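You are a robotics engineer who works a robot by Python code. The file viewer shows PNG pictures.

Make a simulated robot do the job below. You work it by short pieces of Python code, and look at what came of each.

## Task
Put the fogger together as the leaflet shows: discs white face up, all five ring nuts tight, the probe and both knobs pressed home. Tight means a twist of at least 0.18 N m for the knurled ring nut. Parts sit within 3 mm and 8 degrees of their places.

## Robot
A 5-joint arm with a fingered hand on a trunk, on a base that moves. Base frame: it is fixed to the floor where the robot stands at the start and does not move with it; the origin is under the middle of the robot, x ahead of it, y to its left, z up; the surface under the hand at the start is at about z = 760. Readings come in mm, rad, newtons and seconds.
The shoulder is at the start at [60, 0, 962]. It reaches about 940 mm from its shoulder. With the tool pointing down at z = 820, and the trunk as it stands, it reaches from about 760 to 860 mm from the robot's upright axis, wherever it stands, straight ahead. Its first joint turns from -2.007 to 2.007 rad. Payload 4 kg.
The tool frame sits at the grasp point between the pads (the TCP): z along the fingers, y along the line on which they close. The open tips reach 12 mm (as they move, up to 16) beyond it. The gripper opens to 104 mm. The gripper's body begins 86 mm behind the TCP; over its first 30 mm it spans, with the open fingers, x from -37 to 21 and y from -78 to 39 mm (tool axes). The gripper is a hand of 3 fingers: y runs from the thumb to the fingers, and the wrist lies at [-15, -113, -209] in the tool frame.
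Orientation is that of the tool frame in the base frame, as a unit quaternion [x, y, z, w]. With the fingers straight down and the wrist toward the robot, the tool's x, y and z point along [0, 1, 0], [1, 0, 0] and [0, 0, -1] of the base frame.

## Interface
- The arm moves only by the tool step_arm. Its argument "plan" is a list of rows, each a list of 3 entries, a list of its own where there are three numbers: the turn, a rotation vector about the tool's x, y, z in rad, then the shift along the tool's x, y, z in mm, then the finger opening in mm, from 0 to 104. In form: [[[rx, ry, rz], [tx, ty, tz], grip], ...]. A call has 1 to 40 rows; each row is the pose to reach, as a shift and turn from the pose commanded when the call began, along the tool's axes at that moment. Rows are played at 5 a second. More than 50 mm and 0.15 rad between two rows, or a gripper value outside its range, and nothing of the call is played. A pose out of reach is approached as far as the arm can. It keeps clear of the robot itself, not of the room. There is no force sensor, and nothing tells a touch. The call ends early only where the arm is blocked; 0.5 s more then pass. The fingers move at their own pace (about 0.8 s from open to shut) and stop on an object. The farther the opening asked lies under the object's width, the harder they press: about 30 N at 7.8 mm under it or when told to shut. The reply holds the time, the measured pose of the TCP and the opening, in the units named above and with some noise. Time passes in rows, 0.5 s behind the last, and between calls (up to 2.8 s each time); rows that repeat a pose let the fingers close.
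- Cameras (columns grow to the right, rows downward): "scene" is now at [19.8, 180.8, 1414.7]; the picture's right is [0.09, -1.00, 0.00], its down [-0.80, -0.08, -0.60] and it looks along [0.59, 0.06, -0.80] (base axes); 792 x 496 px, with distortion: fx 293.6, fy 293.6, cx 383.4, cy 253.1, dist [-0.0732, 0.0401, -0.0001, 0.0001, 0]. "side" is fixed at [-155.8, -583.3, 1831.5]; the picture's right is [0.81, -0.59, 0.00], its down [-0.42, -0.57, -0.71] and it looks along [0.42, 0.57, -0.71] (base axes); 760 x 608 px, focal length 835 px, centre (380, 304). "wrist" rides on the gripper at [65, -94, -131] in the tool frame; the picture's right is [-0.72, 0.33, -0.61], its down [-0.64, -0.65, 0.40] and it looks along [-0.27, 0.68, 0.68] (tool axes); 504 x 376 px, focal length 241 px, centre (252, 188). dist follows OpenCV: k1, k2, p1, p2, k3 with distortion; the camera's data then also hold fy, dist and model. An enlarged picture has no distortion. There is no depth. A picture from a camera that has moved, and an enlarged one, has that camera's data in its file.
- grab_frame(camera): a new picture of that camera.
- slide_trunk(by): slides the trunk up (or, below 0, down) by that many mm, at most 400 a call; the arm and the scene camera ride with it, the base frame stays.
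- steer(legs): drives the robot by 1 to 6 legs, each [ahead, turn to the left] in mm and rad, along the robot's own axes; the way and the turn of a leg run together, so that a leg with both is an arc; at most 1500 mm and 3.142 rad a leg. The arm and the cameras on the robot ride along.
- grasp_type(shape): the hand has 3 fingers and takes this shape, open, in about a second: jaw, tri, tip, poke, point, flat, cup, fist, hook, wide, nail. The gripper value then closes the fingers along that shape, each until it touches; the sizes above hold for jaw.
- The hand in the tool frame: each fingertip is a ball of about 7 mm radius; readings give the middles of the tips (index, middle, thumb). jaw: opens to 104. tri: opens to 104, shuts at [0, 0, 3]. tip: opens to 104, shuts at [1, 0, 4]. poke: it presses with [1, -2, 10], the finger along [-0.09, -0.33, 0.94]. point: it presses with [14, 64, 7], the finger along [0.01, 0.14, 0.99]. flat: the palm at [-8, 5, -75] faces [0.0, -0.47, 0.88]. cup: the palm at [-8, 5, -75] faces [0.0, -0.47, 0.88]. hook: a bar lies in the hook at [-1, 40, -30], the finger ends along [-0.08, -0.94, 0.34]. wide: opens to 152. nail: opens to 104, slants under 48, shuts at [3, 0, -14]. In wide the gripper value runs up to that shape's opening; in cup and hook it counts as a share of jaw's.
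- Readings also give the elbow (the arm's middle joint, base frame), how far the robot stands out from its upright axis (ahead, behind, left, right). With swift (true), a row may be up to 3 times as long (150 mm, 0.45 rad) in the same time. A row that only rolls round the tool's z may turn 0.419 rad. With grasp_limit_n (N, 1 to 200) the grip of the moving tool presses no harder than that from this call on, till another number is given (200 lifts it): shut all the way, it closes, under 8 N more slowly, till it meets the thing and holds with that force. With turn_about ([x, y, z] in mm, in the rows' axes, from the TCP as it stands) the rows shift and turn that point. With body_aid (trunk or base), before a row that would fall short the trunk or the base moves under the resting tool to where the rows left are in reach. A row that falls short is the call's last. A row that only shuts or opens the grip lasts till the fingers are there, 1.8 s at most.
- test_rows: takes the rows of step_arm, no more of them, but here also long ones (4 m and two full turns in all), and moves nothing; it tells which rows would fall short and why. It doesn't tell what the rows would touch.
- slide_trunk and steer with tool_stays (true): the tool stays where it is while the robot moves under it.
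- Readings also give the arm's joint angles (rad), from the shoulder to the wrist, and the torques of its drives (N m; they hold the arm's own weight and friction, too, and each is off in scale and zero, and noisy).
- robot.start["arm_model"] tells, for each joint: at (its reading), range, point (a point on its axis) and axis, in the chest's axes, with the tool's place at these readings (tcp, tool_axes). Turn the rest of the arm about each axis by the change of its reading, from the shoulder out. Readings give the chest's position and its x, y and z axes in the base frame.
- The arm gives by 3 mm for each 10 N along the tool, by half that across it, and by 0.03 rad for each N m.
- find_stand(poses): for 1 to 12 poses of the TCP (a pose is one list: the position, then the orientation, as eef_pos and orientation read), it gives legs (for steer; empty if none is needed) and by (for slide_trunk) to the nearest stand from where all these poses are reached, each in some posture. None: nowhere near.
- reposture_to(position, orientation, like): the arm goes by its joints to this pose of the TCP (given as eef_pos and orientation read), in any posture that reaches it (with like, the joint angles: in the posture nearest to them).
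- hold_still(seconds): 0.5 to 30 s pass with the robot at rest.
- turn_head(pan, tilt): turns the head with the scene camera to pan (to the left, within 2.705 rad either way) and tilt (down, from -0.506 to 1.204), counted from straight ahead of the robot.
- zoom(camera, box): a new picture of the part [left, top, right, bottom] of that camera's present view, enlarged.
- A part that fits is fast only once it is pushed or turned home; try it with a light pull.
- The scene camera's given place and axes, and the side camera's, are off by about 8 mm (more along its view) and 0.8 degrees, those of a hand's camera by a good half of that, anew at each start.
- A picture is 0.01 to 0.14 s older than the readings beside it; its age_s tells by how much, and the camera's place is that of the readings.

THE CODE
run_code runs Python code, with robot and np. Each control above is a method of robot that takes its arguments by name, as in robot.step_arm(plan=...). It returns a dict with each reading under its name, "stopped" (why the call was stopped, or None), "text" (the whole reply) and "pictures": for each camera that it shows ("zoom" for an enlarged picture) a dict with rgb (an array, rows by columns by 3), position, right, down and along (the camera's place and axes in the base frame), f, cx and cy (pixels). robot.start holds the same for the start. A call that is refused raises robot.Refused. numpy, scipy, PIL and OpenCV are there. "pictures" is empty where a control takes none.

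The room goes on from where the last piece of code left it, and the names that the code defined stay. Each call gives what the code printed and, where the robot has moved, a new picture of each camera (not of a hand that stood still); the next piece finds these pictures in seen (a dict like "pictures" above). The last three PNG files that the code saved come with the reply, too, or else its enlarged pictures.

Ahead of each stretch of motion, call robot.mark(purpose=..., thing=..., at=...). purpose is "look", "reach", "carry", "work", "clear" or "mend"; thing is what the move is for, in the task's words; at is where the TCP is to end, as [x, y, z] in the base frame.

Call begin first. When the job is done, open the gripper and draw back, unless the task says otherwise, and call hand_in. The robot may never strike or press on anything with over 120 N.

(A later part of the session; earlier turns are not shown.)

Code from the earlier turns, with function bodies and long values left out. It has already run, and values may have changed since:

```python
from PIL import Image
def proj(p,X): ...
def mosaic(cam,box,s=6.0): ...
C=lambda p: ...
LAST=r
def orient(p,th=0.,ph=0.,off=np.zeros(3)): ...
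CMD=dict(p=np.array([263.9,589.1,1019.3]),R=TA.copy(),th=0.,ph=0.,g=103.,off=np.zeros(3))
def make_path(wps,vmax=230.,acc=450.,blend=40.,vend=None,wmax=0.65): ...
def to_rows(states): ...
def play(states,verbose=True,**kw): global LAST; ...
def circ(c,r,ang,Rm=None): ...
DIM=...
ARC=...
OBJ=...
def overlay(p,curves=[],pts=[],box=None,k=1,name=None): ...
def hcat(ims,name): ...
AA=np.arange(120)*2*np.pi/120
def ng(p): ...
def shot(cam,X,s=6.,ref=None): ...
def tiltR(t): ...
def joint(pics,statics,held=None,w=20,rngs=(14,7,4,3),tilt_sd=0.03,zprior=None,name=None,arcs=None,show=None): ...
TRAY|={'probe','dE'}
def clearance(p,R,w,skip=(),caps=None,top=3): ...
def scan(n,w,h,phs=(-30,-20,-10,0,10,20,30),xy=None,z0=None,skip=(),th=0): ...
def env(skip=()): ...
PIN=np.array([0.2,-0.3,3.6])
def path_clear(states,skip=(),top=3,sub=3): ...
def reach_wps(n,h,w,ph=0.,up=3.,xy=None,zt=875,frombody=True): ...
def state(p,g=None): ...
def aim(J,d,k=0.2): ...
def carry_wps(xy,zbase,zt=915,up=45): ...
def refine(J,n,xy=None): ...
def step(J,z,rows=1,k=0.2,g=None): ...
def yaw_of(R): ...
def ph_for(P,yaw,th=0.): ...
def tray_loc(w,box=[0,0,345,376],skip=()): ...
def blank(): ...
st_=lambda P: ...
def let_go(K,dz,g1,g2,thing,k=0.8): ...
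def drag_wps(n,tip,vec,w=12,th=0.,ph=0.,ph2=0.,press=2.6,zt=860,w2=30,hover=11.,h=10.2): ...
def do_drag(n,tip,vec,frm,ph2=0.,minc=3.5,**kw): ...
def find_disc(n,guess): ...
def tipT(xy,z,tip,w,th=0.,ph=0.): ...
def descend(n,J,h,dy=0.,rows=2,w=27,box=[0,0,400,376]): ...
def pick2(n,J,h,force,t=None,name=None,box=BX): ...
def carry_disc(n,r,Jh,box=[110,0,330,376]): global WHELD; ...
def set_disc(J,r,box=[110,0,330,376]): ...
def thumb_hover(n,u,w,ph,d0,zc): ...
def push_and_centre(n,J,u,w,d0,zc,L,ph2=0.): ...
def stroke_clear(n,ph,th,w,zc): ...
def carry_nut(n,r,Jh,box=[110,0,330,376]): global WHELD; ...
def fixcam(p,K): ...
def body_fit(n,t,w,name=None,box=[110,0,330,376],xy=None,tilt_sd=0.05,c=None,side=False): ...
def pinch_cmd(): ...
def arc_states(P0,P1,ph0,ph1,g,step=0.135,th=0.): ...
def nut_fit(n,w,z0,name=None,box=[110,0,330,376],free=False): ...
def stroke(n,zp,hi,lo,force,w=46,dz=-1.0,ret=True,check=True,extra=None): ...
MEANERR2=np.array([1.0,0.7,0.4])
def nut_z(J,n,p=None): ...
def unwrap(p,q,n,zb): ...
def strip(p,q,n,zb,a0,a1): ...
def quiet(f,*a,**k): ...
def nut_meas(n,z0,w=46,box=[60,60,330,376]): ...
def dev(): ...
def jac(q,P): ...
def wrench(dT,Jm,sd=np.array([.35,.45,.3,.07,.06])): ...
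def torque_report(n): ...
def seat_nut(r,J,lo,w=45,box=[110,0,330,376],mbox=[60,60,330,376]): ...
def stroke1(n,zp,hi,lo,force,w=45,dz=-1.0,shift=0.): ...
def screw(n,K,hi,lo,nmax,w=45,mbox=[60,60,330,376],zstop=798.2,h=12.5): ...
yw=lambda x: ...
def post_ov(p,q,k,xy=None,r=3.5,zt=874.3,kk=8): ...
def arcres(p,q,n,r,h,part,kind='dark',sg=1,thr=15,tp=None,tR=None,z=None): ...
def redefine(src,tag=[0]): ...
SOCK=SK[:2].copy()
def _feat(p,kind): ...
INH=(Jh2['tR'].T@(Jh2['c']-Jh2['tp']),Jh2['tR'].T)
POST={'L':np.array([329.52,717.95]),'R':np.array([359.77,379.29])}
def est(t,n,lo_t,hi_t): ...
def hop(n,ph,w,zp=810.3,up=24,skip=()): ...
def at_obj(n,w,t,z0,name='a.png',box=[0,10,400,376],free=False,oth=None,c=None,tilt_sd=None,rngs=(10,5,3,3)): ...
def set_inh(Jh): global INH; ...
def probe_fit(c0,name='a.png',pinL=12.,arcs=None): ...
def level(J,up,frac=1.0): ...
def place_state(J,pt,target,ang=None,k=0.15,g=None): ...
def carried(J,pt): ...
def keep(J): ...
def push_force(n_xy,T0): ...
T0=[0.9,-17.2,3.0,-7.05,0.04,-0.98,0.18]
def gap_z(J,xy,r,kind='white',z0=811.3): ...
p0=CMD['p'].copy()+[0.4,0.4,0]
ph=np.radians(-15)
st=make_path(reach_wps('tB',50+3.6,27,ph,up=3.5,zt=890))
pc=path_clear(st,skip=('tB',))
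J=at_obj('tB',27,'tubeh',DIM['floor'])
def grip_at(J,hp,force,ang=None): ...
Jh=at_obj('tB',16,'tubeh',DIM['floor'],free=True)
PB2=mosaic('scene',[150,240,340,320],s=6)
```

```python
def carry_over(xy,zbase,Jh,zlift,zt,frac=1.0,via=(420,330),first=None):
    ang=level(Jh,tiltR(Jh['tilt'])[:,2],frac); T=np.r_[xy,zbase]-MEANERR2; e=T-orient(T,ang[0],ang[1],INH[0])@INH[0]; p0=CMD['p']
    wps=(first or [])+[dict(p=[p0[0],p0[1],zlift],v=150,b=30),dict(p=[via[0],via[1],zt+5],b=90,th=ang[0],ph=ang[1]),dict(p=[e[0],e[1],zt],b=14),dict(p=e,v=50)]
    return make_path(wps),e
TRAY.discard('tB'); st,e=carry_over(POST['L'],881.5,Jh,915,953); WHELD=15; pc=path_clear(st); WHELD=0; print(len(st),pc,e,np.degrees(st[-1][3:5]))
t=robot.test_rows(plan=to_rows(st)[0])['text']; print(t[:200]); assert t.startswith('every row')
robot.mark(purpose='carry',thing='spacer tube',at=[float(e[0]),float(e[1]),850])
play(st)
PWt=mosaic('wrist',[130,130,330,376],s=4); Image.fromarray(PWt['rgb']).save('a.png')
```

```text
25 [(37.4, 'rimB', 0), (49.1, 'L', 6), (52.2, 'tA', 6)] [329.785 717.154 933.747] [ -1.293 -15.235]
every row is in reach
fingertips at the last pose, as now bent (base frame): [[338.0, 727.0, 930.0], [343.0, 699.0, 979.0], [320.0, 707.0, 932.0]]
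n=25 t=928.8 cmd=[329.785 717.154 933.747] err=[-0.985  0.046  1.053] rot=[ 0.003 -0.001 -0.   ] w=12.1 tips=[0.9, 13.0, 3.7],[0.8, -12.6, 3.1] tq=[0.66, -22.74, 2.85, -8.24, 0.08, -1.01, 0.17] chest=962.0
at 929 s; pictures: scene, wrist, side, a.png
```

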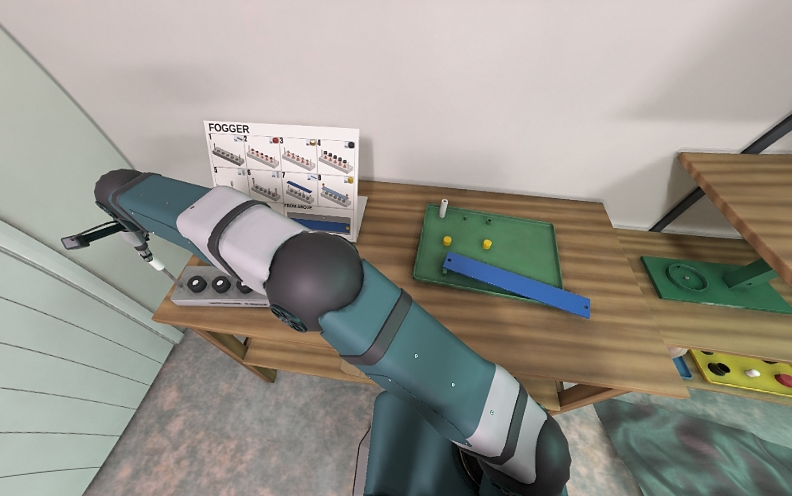

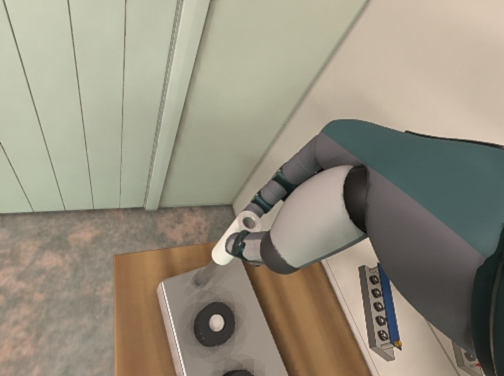

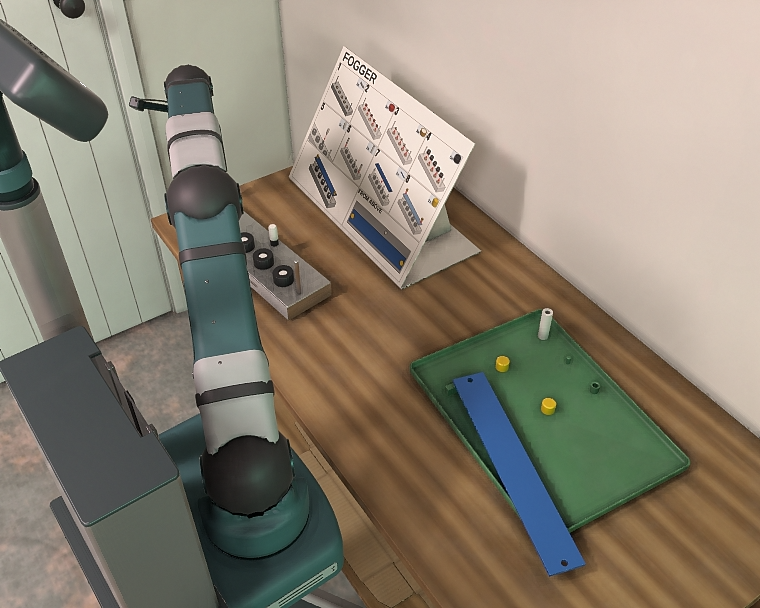

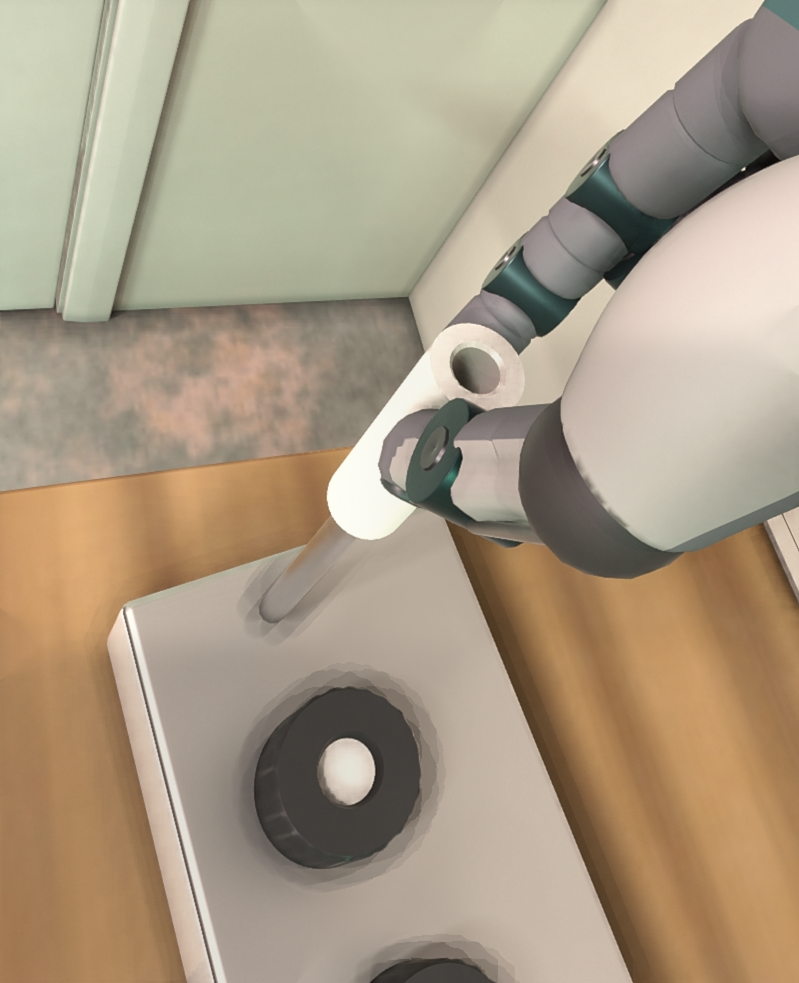

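```python
for h in range(62,80): DIM[f'h{h}']=float(h)
def post_arcs(hmax): return [('postR','zero','near','dark',1,8)]+[('postR',f'h{h}','side','lum',0,6) for h in range(22,hmax,4)]
def tube_fit(k,c0,stw,sts,name='a.png',box=[130,130,330,376],sides=None):
    OBJ['pp']=dict(t='postb',xy=POST[k].copy(),z=797.3); ARC['postb']=post_arcs(int(min(c0[2],878)-797.3-8))
    pp=['pp'] if c0[2]>812 else []
    pw=mosaic('wrist',box,s=4); K=quiet(joint,[pw],dict(wrist=stw+pp),w=14,rngs=(12,6,3)); pw=fixcam(pw,K)
    ref=robot.grab_frame(camera='scene')['pictures']['scene']; ref['cam']='scene'
    m=proj(C(ref),np.array([c0+[0,0,60],np.r_[POST[k],797]]+[np.r_[OBJ[n]['xy'],797] for n in sts])); m=np.array([383.4,253.1])+(m-[383.4,253.1])*0.972
    pics=[pw,mosaic('scene',[m[:,0].min()-14,m[:,1].min()-10,m[:,0].max()+14,m[:,1].max()+14],s=6)]+([shot('side',c0)] if sides is not None else [])
    c1=K['tp']+K['tR']@INH[0]
    J=joint(pics,dict(wrist=stw+pp,scene=sts+pp,side=(sides or [])+pp),held=('tubeh',c1),w=14,rngs=(9,5,3,3),tilt_sd=0.04)
    Rm=tiltR(J['tilt']); J['up']=Rm[:,2]; ims=[]
    for i,(p,q) in enumerate(zip(J['pics'],J['Q'])):
        ctr=J['c']+[0,0,12]; m=proj(q,ctr); hh=48*p['f']/((ctr-q['position'])@q['along'])
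        cv=[(proj(q,circ(J['c'],9.01,AA,Rm)),'cyan'),(proj(q,circ(J['c']+59.7*J['up'],9.01,AA,Rm)),'cyan'),(proj(q,circ(np.r_[POST[k],875.3],3.05,AA)),'red')]
        ims.append(overlay(p,cv,[(e['E'],'yellow') for j,n,e in J['ED'] if j==i],box=(m[0]-hh,m[1]-hh,m[0]+hh,m[1]+hh),k=270/hh))
    hcat(ims,name); c2=J['tp']+J['tR']@INH[0]
    print('  foot off post',J['c'][:2]-POST[k],'z',J['c'][2].round(2),'| by the grip',c2[:2]-POST[k],c2[2].round(2),'tilt',np.degrees(J['tilt'])); return keep(J)
J=tube_fit('L',np.r_[POST['L'],882],['n1','n2'],['n1','n2'])
```

```text
fit {'wr:n1': (60, 0.24), 'wr:n2': (6, 0.92), 'wr:pp': (78, 0.3), 'wr:H': (110, 0.08), 'sc:n1': (61, 0.19), 'sc:n2': (60, 0.19), 'sc:pp': (111, 0.28), 'sc:H': (87, 0.09)}
  true TCP [330.147 716.842 934.443] - cmd [ 0.361 -0.312  0.696] rot [ 0.    -0.001 -0.003]
  held [328.948 717.612 881.904] +- [0.159 0.219 0.322] tilt [-0.006  0.003] +- [0.004 0.004] in tool [-12.383  -1.431  51.058]
  foot off post [-0.572 -0.338] z 881.9 | by the grip [-0.571 -1.03 ] 881.79 tilt [-0.352  0.194]
at 929 s; pictures: a.png
```

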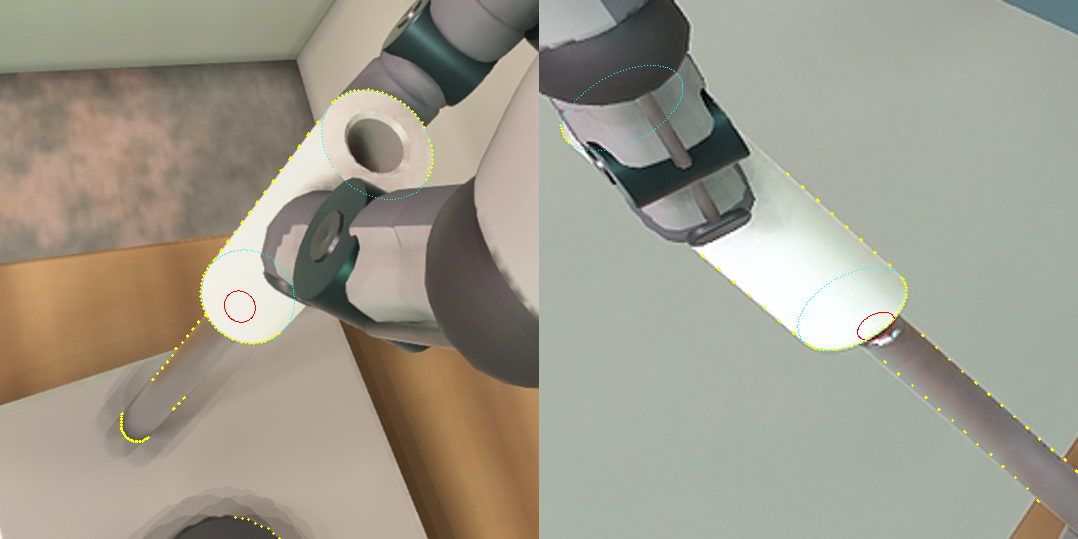

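```python
set_inh(J); T0=LAST['joint torques']
play(np.array([place_state(J,J['c'],np.r_[POST['L'],z]) for z in (877.5,872.5,868)]))
J=tube_fit('L',np.r_[POST['L'],868],['n1','n2'],['n1','n2']); push_force(0,T0)
```

```text
grip: lateral 0.27 along -1.13 height 49.11 tilt [-0.352  0.194]
n=3 t=929.8 cmd=[330.261 717.339 919.887] err=[-0.261 -0.839 -0.687] rot=[ 0.003 -0.001 -0.001] w=12.1 tips=[0.9, 13.0, 3.7],[0.8, -12.6, 3.1] tq=[0.74, -22.31, 3.07, -8.19, 0.01, -1.08, 0.25] chest=962.0
  fit {'wr:n1': (60, 0.24), 'wr:n2': (6, 0.9), 'wr:pp': (70, 0.23), 'wr:H': (111, 0.07), 'sc:n1': (61, 0.13), 'sc:n2': (60, 0.11), 'sc:pp': (94, 0.25), 'sc:H': (86, 0.08)}
  true TCP [331.291 717.224 919.981] - cmd [ 1.03  -0.115  0.094] rot [-0.    -0.001 -0.003]
  held [329.756 717.985 867.226] +- [0.151 0.202 0.317] tilt [-0.009  0.013] +- [0.004 0.004] in tool [-12.193  -1.679  51.327]
  foot off post [0.236 0.035] z 867.23 | by the grip [0.587 0.051] 867.44 tilt [-0.501  0.747]
  force on the hand [-0.248 -0.716  0.548] +- [0.487 0.632 0.519]
at 930 s; pictures: scene, wrist, side, a.png
```

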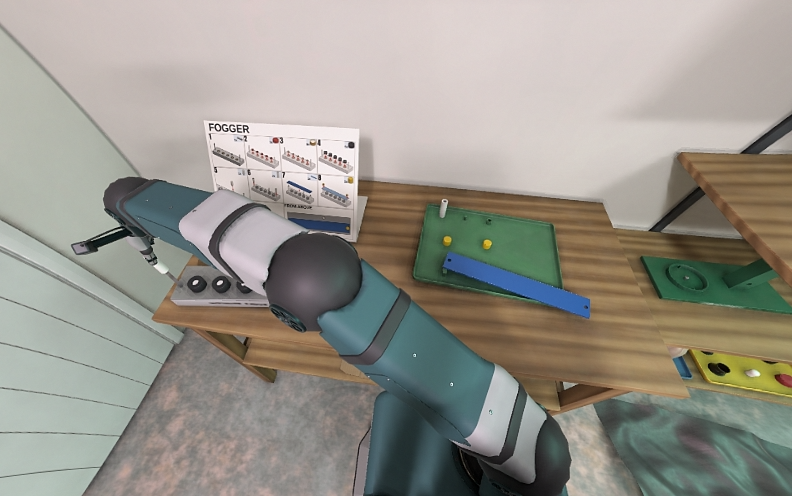

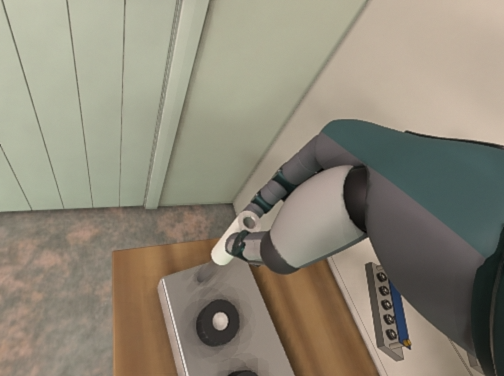

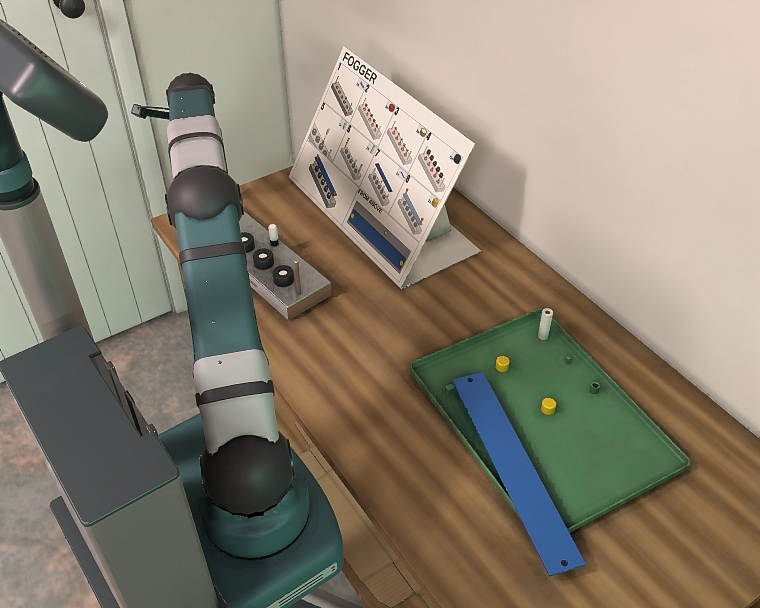

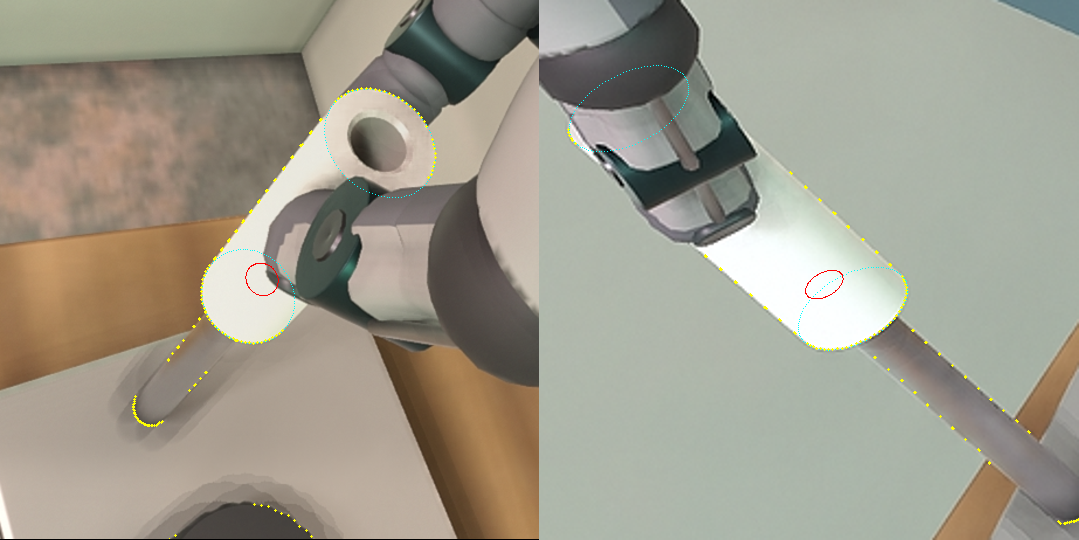

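```python
def slide_down(J,k):
    pt=J['c']+45*J['up']; s=place_state(J,pt,np.r_[POST[k],797.1+45],k=0.6)
    st=make_path([dict(p=np.r_[s[:2],CMD['p'][2]-12],v=70,b=5),dict(p=s[:3]+[0,0,6],v=70,b=3),dict(p=s[:3],v=30)],acc=250)
    print(len(st),clearance(s[:3],orient(s[:3],s[3],s[4]),27)); play(st)
slide_down(J,'L'); push_force(0,T0)
J=tube_fit('L',np.r_[POST['L'],797.5],['n1','n2'],['n1','n2'])
```

```text
8 [(5.3, 'L', 12), (23.8, 'r1', 6), (68.1, 'r2', 7)]
n=8 t=931.7 cmd=[329.457 716.422 849.582] err=[0.243 0.878 0.718] rot=[-0.001  0.    -0.001] w=12.2 tips=[0.9, 13.0, 3.7],[0.4, -13.4, 2.9] tq=[1.12, -20.47, 2.91, -7.43, 0.07, -0.7, 0.18] chest=962.1
  force on the hand [-0.598 -0.185  2.606] +- [0.495 0.675 0.577]
  fit {'wr:n1': (60, 0.16), 'wr:n2': (8, 0.89), 'wr:H': (98, 0.11), 'sc:n1': (61, 0.24), 'sc:n2': (41, 0.18), 'sc:H': (58, 0.11)}
  true TCP [330.198 716.953 850.547] - cmd [0.741 0.531 0.965] rot [-0.002 -0.001 -0.001]
  held [329.371 717.623 798.343] +- [0.188 0.205 0.427] tilt [-0.006 -0.001] +- [0.004 0.004] in tool [-12.661  -1.336  50.639]
  foot off post [-0.149 -0.327] z 798.34 | by the grip [-0.49  -0.142] 798.01 tilt [-0.335 -0.077]
at 932 s; pictures: scene, wrist, side, a.png
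```

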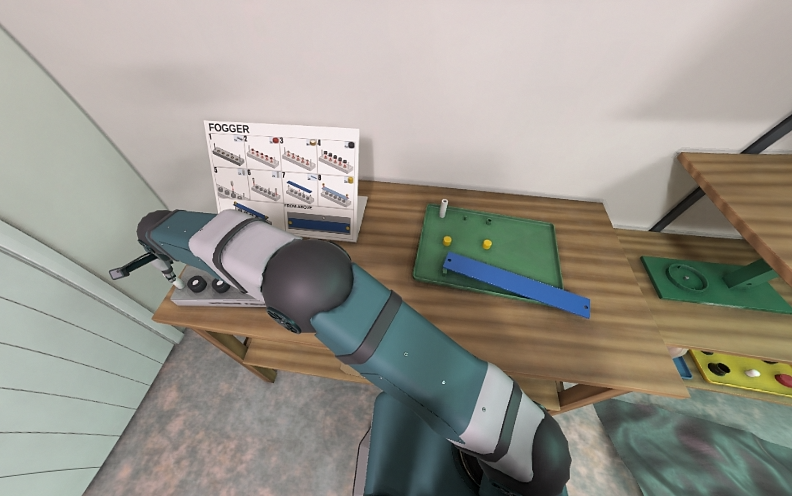

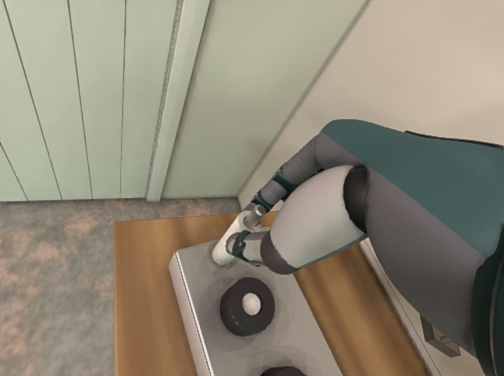

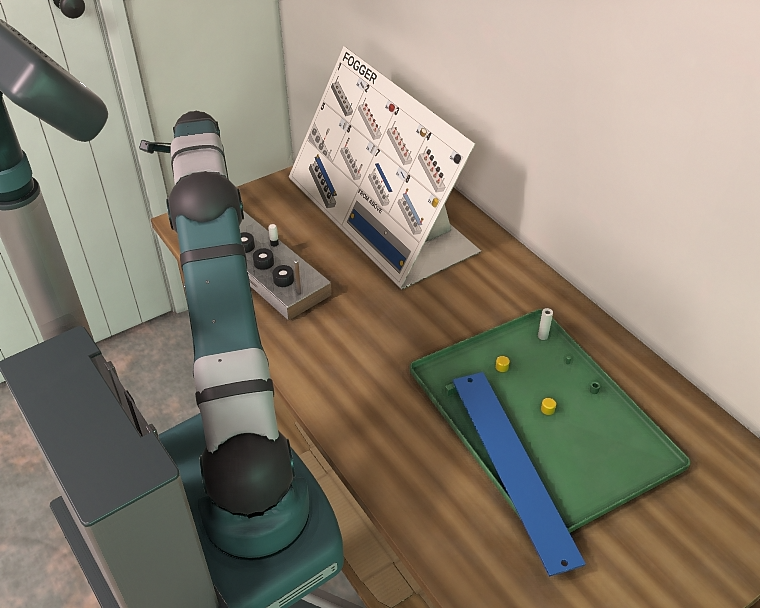

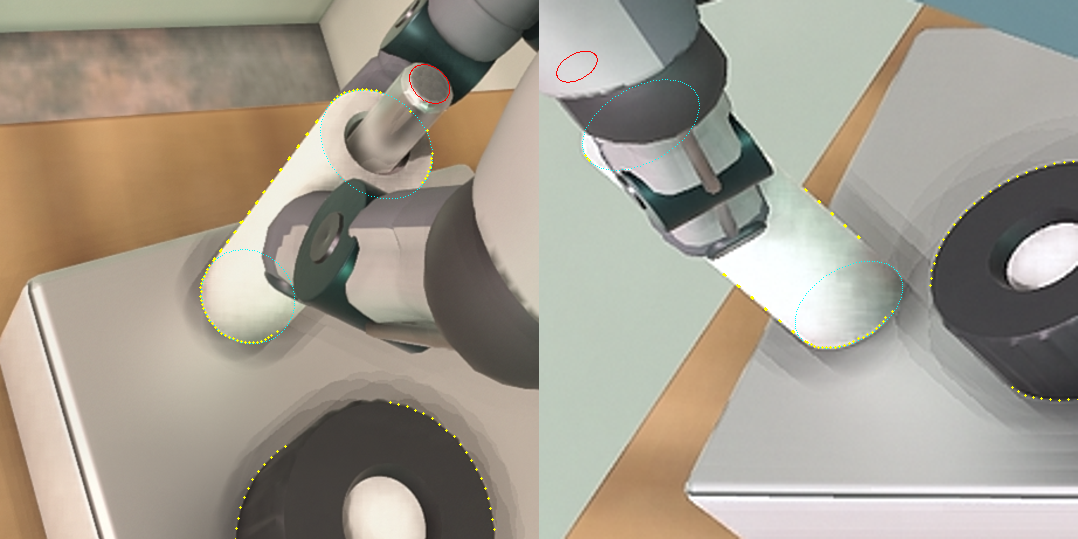

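```python
robot.mark(purpose='clear',thing='spacer tube',at=[float(CMD['p'][0]),float(CMD['p'][1]),895])
play(np.array([state(CMD['p'],28)]))
ph=np.radians(-15); wps=reach_wps('tA',50+3.6,27,ph,up=3.5,zt=890); wps[0]['p'][2]=930; wps[0]['b']=35; wps[1]['th']=0.
st=make_path(wps); pc=path_clear(st,skip=('tA',)); print(len(st),pc); assert pc[0][0]>4
robot.mark(purpose='reach',thing='spacer tube',at=[663.0,65.6,818])
play(st); J=at_obj('tA',27,'tubeh',DIM['floor'])
```

```text
n=1 t=933.0 cmd=[329.457 716.422 849.582] err=[-0.357 -0.722 -0.482] rot=[ 0.001 -0.    -0.001] w=29.5 tips=[-0.6, 21.2, 3.6],[0.6, -21.6, 3.3] tq=[1.2, -21.92, 2.8, -7.75, -0.02, -1.01, 0.25] chest=962.0
24 [(6.8, 'L', 12), (26.3, 'r1', 6), (36.6, 'rimB', 0)]
n=24 t=938.2 cmd=[662.45   63.877 820.818] err=[-0.45  -0.177  0.082] rot=[ 0.001 -0.001 -0.001] w=26.0 tips=[0.9, 19.7, 3.8],[0.6, -21.6, 3.3] tq=[0.66, -16.83, 2.79, -6.4, -0.03, -0.99, 0.22] chest=962.0
  fit {'wr:H': (113, 0.14), 'si:kA': (72, 0.24), 'si:H': (110, 0.1), 'sc:kA': (72, 0.18), 'sc:kB': (72, 0.2), 'sc:H': (81, 0.19)}
  true TCP [662.857  64.635 821.767] - cmd [0.407 0.758 0.949] rot [-0.001 -0.001 -0.002]
  held [662.934  65.627 764.454] +- [0.156 0.117 0.159] tilt [-0. -0.] +- [0.002 0.003] in tool [-13.829  -0.262  55.628]
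at 938 s; pictures: scene, wrist, side, a.png
```

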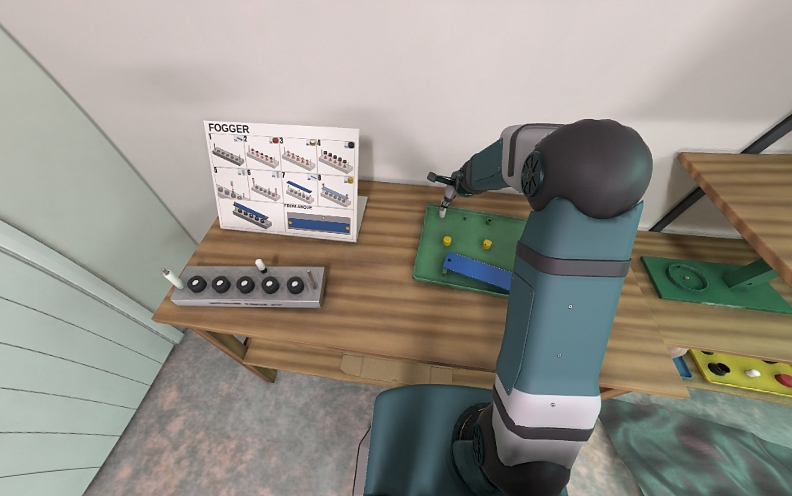

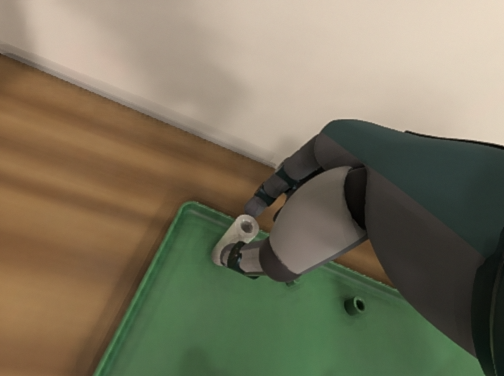

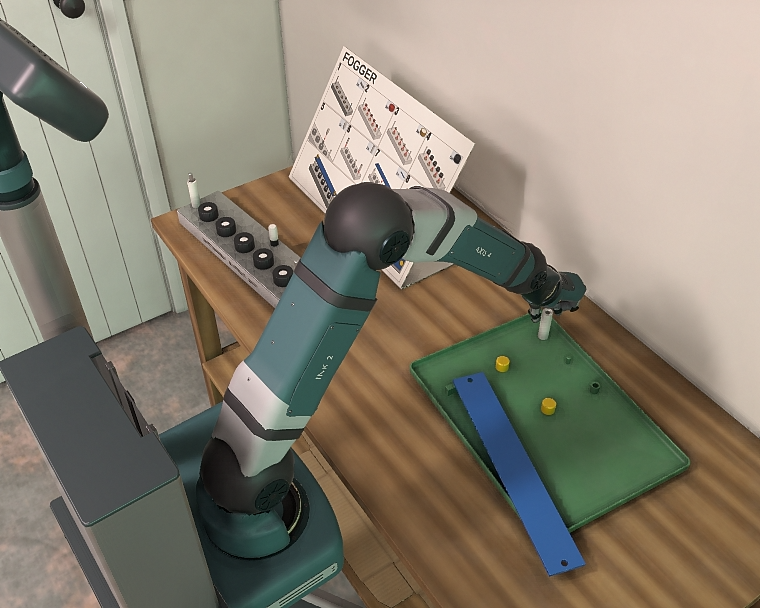

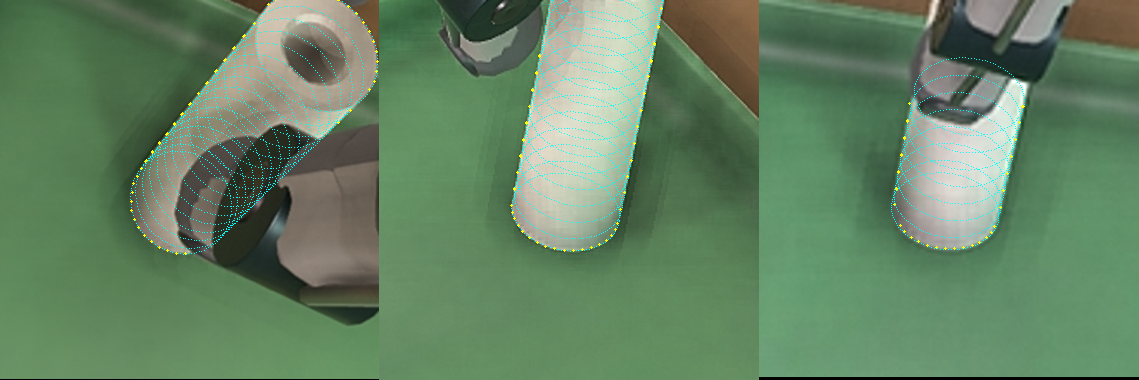

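```python
OBJ['tA']['xy']=J['c'][:2].copy()
grip_at(J,50,10,(0,CMD['ph'])); Jh=at_obj('tA',16,'tubeh',DIM['floor'],free=True); set_inh(Jh)
```

```text
n=2 t=939.6 cmd=[662.394  63.721 817.042] err=[-0.094 -1.021 -0.242] rot=[-0.    -0.003 -0.001] w=13.0 tips=[0.3, 14.5, 4.1],[-0.6, -12.9, 2.9] tq=[0.27, -16.43, 2.42, -6.8, -0.02, -0.99, 0.13] chest=962.0
  fit {'wr:H': (112, 0.17), 'si:kA': (72, 0.25), 'si:H': (95, 0.1), 'sc:kA': (72, 0.15), 'sc:kB': (72, 0.19), 'sc:H': (86, 0.16)}
  true TCP [663.37   64.319 818.108] - cmd [0.976 0.598 1.067] rot [-0.002 -0.002 -0.004]
  held [662.112  65.408 765.683] +- [0.208 0.142 0.255] tilt [0.008 0.055] +- [0.003 0.004] in tool [-12.788  -1.655  50.842]
  grip: lateral -0.40 along -1.36 height 49.00 tilt [0.482 3.162]
at 940 s; pictures: scene, wrist, side, a.png
```

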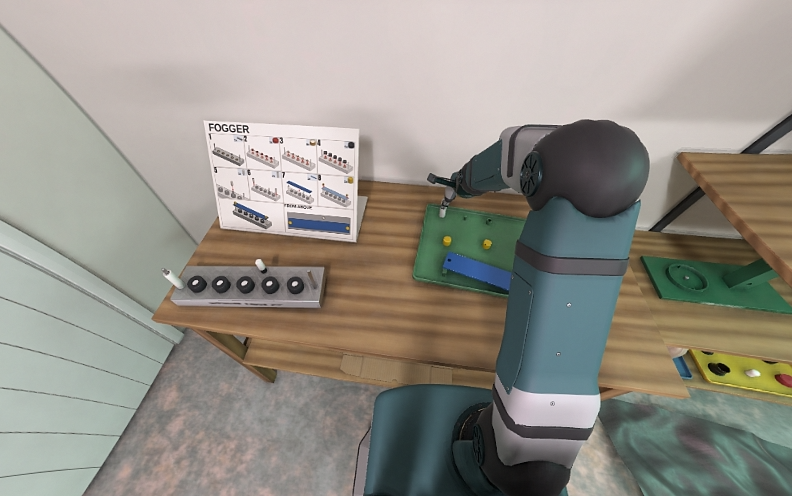

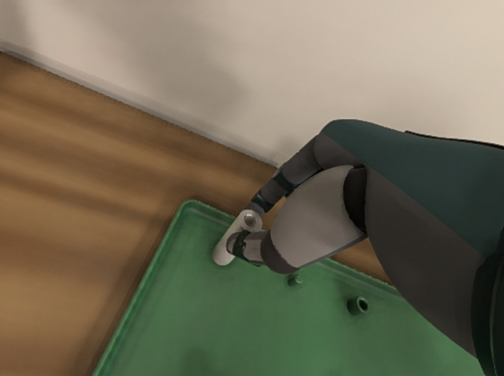

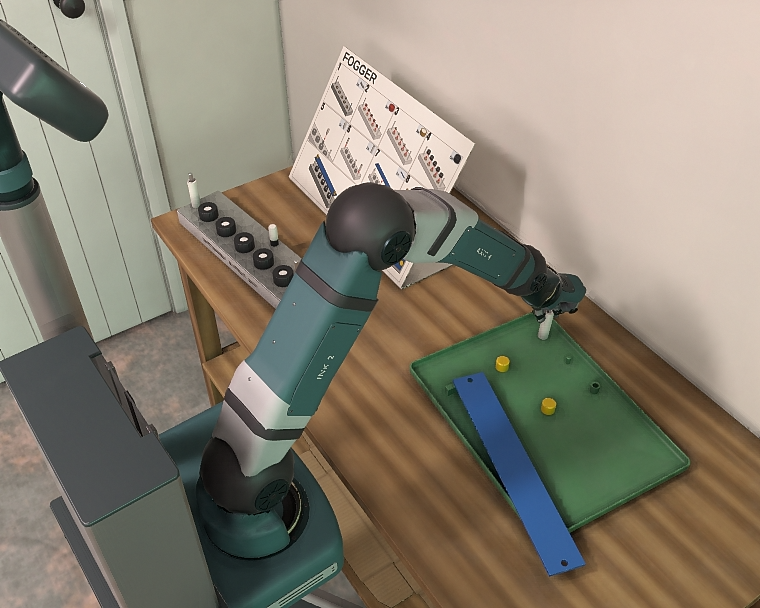

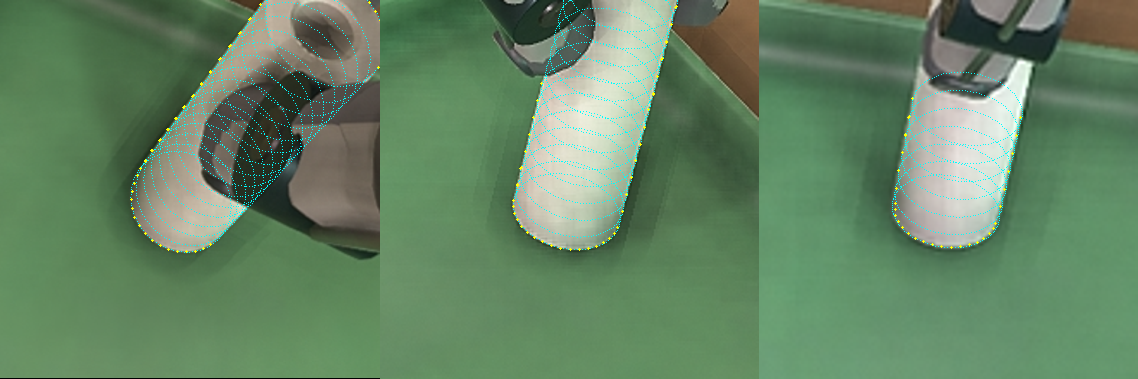

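```python
TRAY.discard('tA'); p0=CMD['p']
ang=level(Jh,tiltR(Jh['tilt'])[:,2],0.85); T=np.r_[POST['R'],881.5]-MEANERR2; e=T-orient(T,ang[0],ang[1],INH[0])@INH[0]
st=make_path([dict(p=p0+[0,0,12],v=70,b=3),dict(p=[p0[0],p0[1],900],v=150,b=40),dict(p=[450,250,950],b=70,th=ang[0],ph=ang[1]),dict(p=[e[0],e[1],953],b=14),dict(p=e,v=50)])
WHELD=15; pc=path_clear(st); WHELD=0; print(len(st),pc,e,np.degrees(ang))
t=robot.test_rows(plan=to_rows(st)[0])['text']; assert t.startswith('every row'),t
robot.mark(purpose='carry',thing='spacer tube',at=[float(e[0]),float(e[1]),850])
play(st)
J=tube_fit('R',np.r_[POST['R'],882],['n3','n4','n5'],['n4','n5'],box=[60,110,330,376],sides=['n5'])
```

```text
17 [(37.6, 'rimB', 0), (48.9, 'R', 6), (52.9, 'rimL', 6)] [358.617 377.225 933.534] [ -2.699 -15.327]
n=17 t=943.5 cmd=[358.617 377.225 933.534] err=[-0.317  1.875  1.166] rot=[-0.003 -0.    -0.002] w=12.9 tips=[0.0, 12.8, 4.5],[-0.6, -12.9, 2.9] tq=[0.44, -9.24, 3.07, -7.36, 0.05, -0.99, 0.24] chest=962.0
  fit {'wr:n3': (60, 0.12), 'wr:n4': (60, 0.1), 'wr:n5': (60, 0.2), 'wr:pp': (107, 0.23), 'wr:H': (114, 0.09), 'sc:n4': (60, 0.18), 'sc:n5': (60, 0.18), 'sc:pp': (113, 0.14), 'sc:H': (77, 0.1), 'si:n5': (61, 0.11), 'si:pp': (113, 0.18), 'si:H': (92, 0.11)}
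  true TCP [359.705 378.892 934.081] - cmd [1.088 1.667 0.547] rot [-0.004  0.002 -0.002]
  held [359.342 380.257 882.053] +- [0.093 0.098 0.171] tilt [-0.004  0.014] +- [0.002 0.003] in tool [-12.535  -2.299  50.463]
  foot off post [-0.428  0.967] z 882.05 | by the grip [0.219 1.177] 881.65 tilt [-0.238  0.776]
at 943 s; pictures: scene, wrist, side, a.png
```

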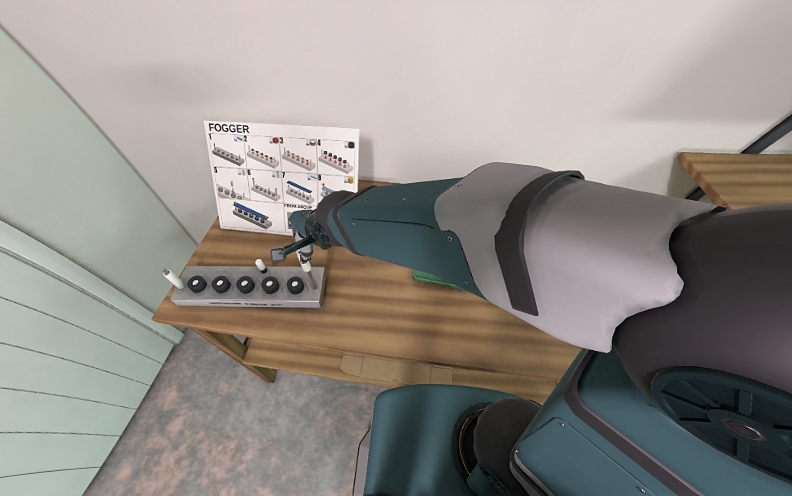

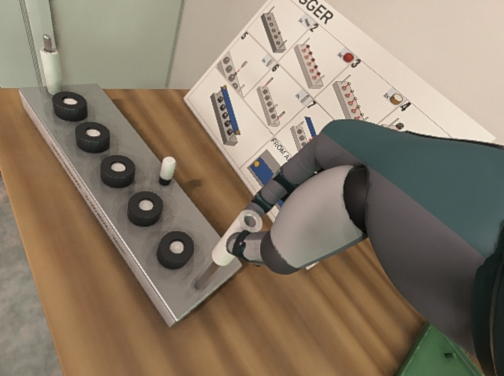

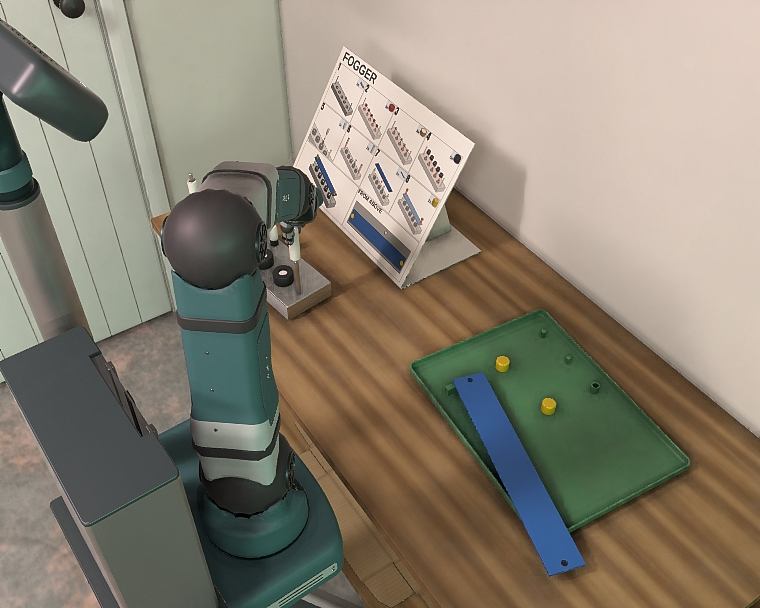

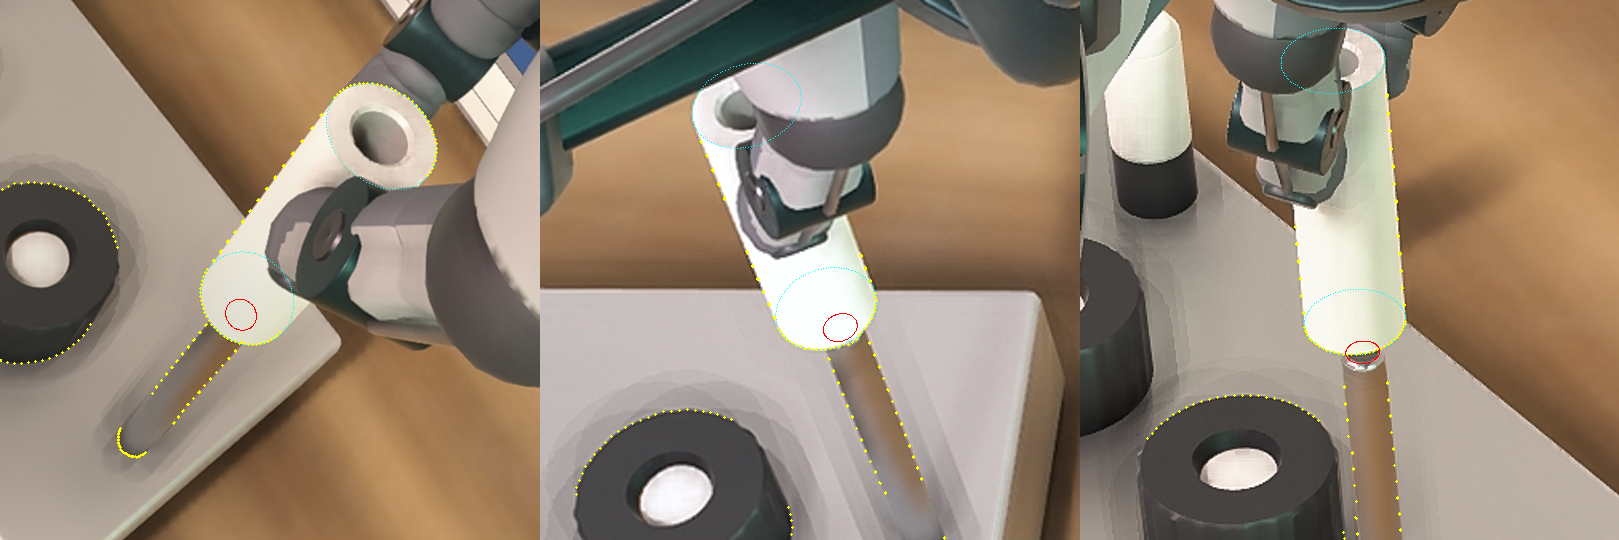

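```python
set_inh(J); T0=LAST['joint torques']; ang=level(J,J['up'],0.8)
play(np.array([place_state(J,J['c'],np.r_[POST['R'],z],ang) for z in (877.8,872.5,868)]))
J=tube_fit('R',np.r_[POST['R'],868],['n3','n4','n5'],['n4','n5'],box=[60,110,330,376],sides=['n5'],name='b.png'); push_force(0,T0)
assert J['c'][2]<870.5 and np.linalg.norm(J['c'][:2]-POST['R'])<1.2 and np.linalg.norm(J['tilt'])<0.04
slide_down(J,'R')
J=tube_fit('R',np.r_[POST['R'],797.5],['n3','n4','n5'],['n4','n5'],box=[60,60,330,376],sides=['n5'])
```

```text
grip: lateral 0.21 along -2.00 height 48.60 tilt [-0.238  0.776]
n=3 t=944.5 cmd=[358.504 376.228 919.499] err=[ 1.496 -1.128  0.101] rot=[ 0.    -0.003 -0.001] w=11.9 tips=[0.0, 12.8, 4.5],[0.3, -13.8, 3.5] tq=[0.81, -9.03, 2.96, -6.89, 0.02, -1.16, 0.22] chest=962.0
  fit {'wr:n3': (60, 0.16), 'wr:n4': (60, 0.12), 'wr:n5': (60, 0.19), 'wr:pp': (87, 0.3), 'wr:H': (114, 0.08), 'sc:n4': (60, 0.12), 'sc:n5': (60, 0.13), 'sc:pp': (95, 0.17), 'sc:H': (74, 0.15), 'si:n5': (60, 0.14), 'si:pp': (90, 0.37), 'si:H': (92, 0.09)}
  true TCP [359.585 375.868 920.964] - cmd [ 1.081 -0.36   1.465] rot [-0.001 -0.002 -0.001]
  held [360.261 378.999 868.72 ] +- [0.097 0.103 0.18 ] tilt [ 0.039 -0.017] +- [0.002 0.003] in tool [-11.313  -0.949  51.097]
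  foot off post [ 0.491 -0.291] z 868.72 | by the grip [-0.006 -2.142] 868.93 tilt [ 2.224 -0.977]
  force on the hand [-1.483 -0.617  1.392] +- [0.768 0.828 0.898]
Traceback (most recent call last):
  File "code162", line 4, in <module>
    assert J['c'][2]<870.5 and np.linalg.norm(J['c'][:2]-POST['R'])<1.2 and np.linalg.norm(J['tilt'])<0.04
           ^^^^^^^^^^^^^^^^^^^^^^^^^^^^^^^^^^^^^^^^^^^^^^^^^^^^^^^^^^^^^^^^^^^^^^^^^^^^^^^^^^^^^^^^^^^^^^^
AssertionError
at 945 s; pictures: scene, wrist, side, b.png
```

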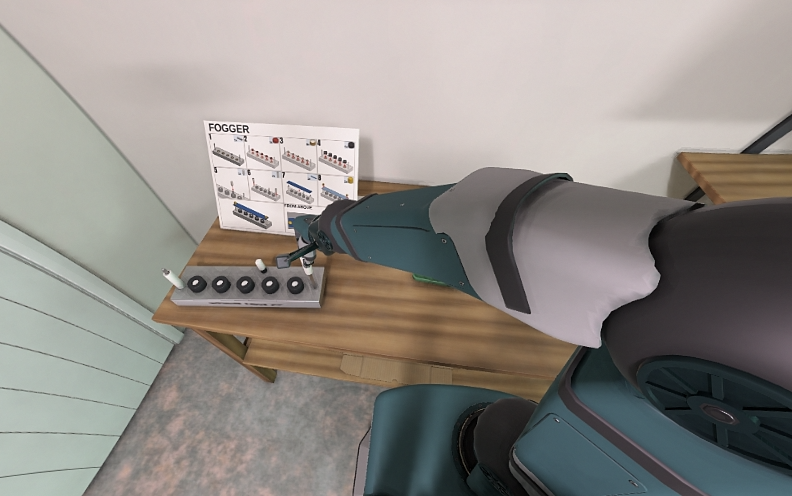

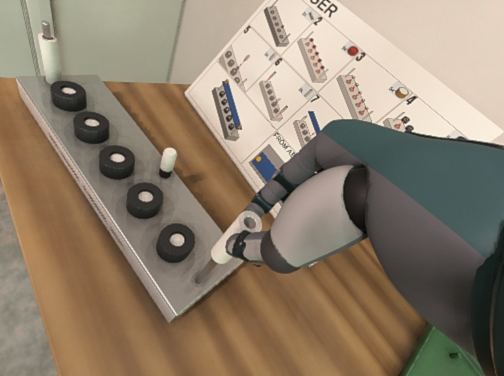

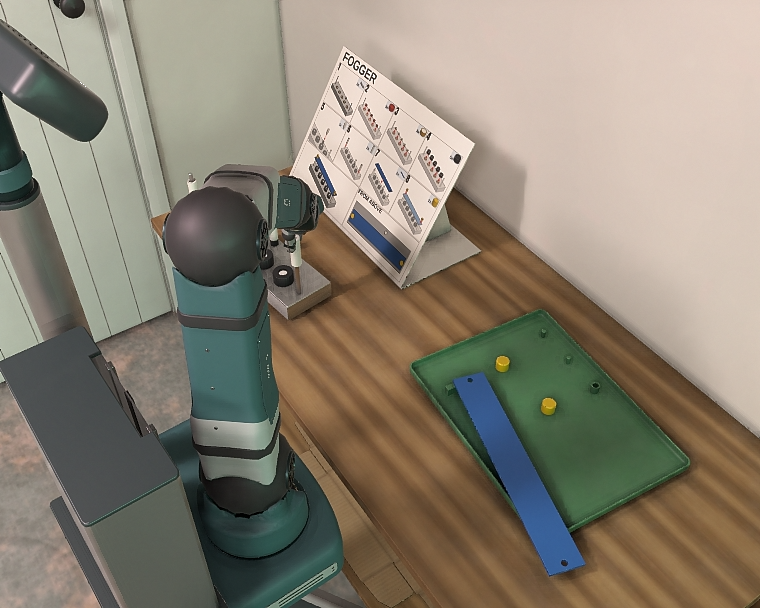

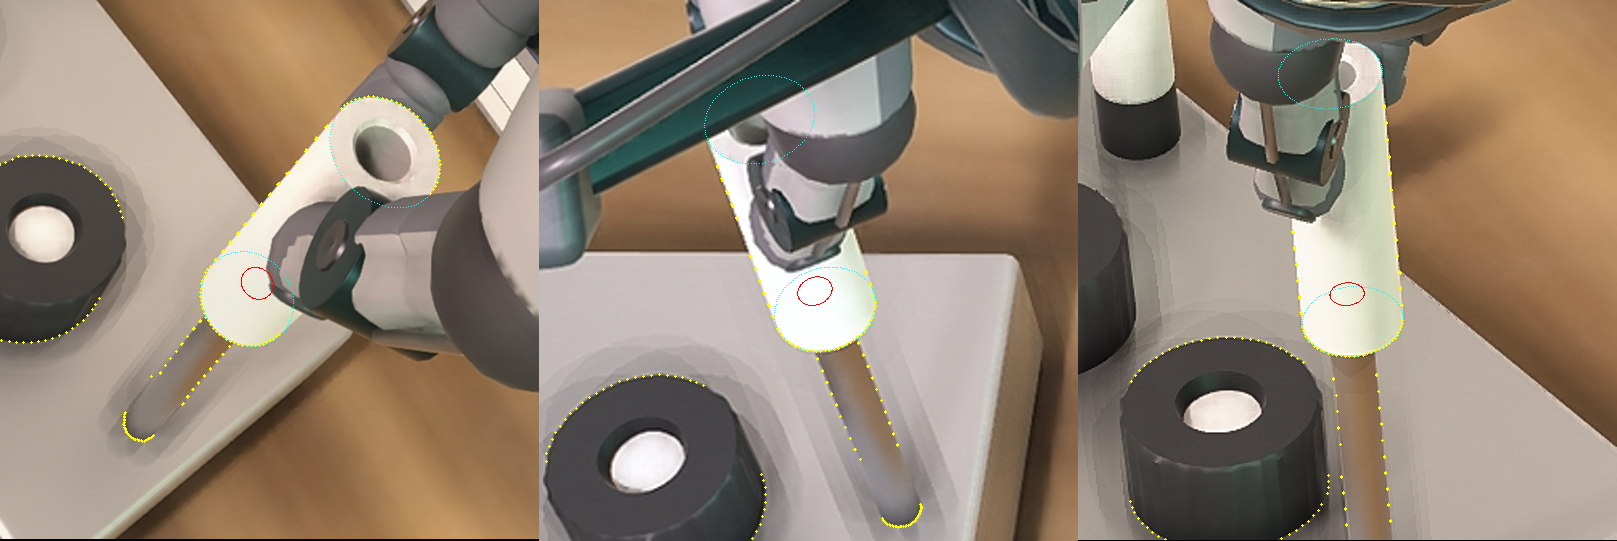

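```python
slide_down(J,'R'); print(LAST['joint torques'])
J=tube_fit('R',np.r_[POST['R'],797.5],['n3','n4','n5'],['n4','n5'],box=[60,60,330,376],sides=['n5'])
```

```text
8 [(5.1, 'R', 12), (28.4, 'r5', 0), (79.4, 'r4', 0)]
n=8 t=946.6 cmd=[358.831 377.629 848.559] err=[ 0.769 -0.429  0.841] rot=[-0.    -0.003  0.   ] w=11.8 tips=[0.0, 12.8, 4.5],[0.3, -13.8, 3.5] tq=[0.94, -10.22, 3.0, -5.16, 0.0, -0.7, 0.2] chest=962.1
[0.94, -10.22, 3.0, -5.16, 0.0, -0.7, 0.2]
  fit {'wr:n3': (56, 0.27), 'wr:n4': (60, 0.18), 'wr:n5': (61, 0.15), 'wr:H': (102, 0.11), 'sc:n4': (60, 0.12), 'sc:H': (51, 0.23), 'si:n5': (26, 0.11), 'si:H': (81, 0.13)}
  true TCP [360.854 377.943 849.603] - cmd [2.023 0.314 1.044] rot [-0.002 -0.003 -0.001]
  held [360.298 379.602 797.882] +- [0.141 0.144 0.255] tilt [0.006 0.001] +- [0.003 0.004] in tool [-11.707  -2.771  50.333]
  foot off post [0.528 0.312] z 797.88 | by the grip [ 1.34 -0.1 ] 797.57 tilt [0.359 0.083]
at 947 s; pictures: scene, wrist, side, a.png
```

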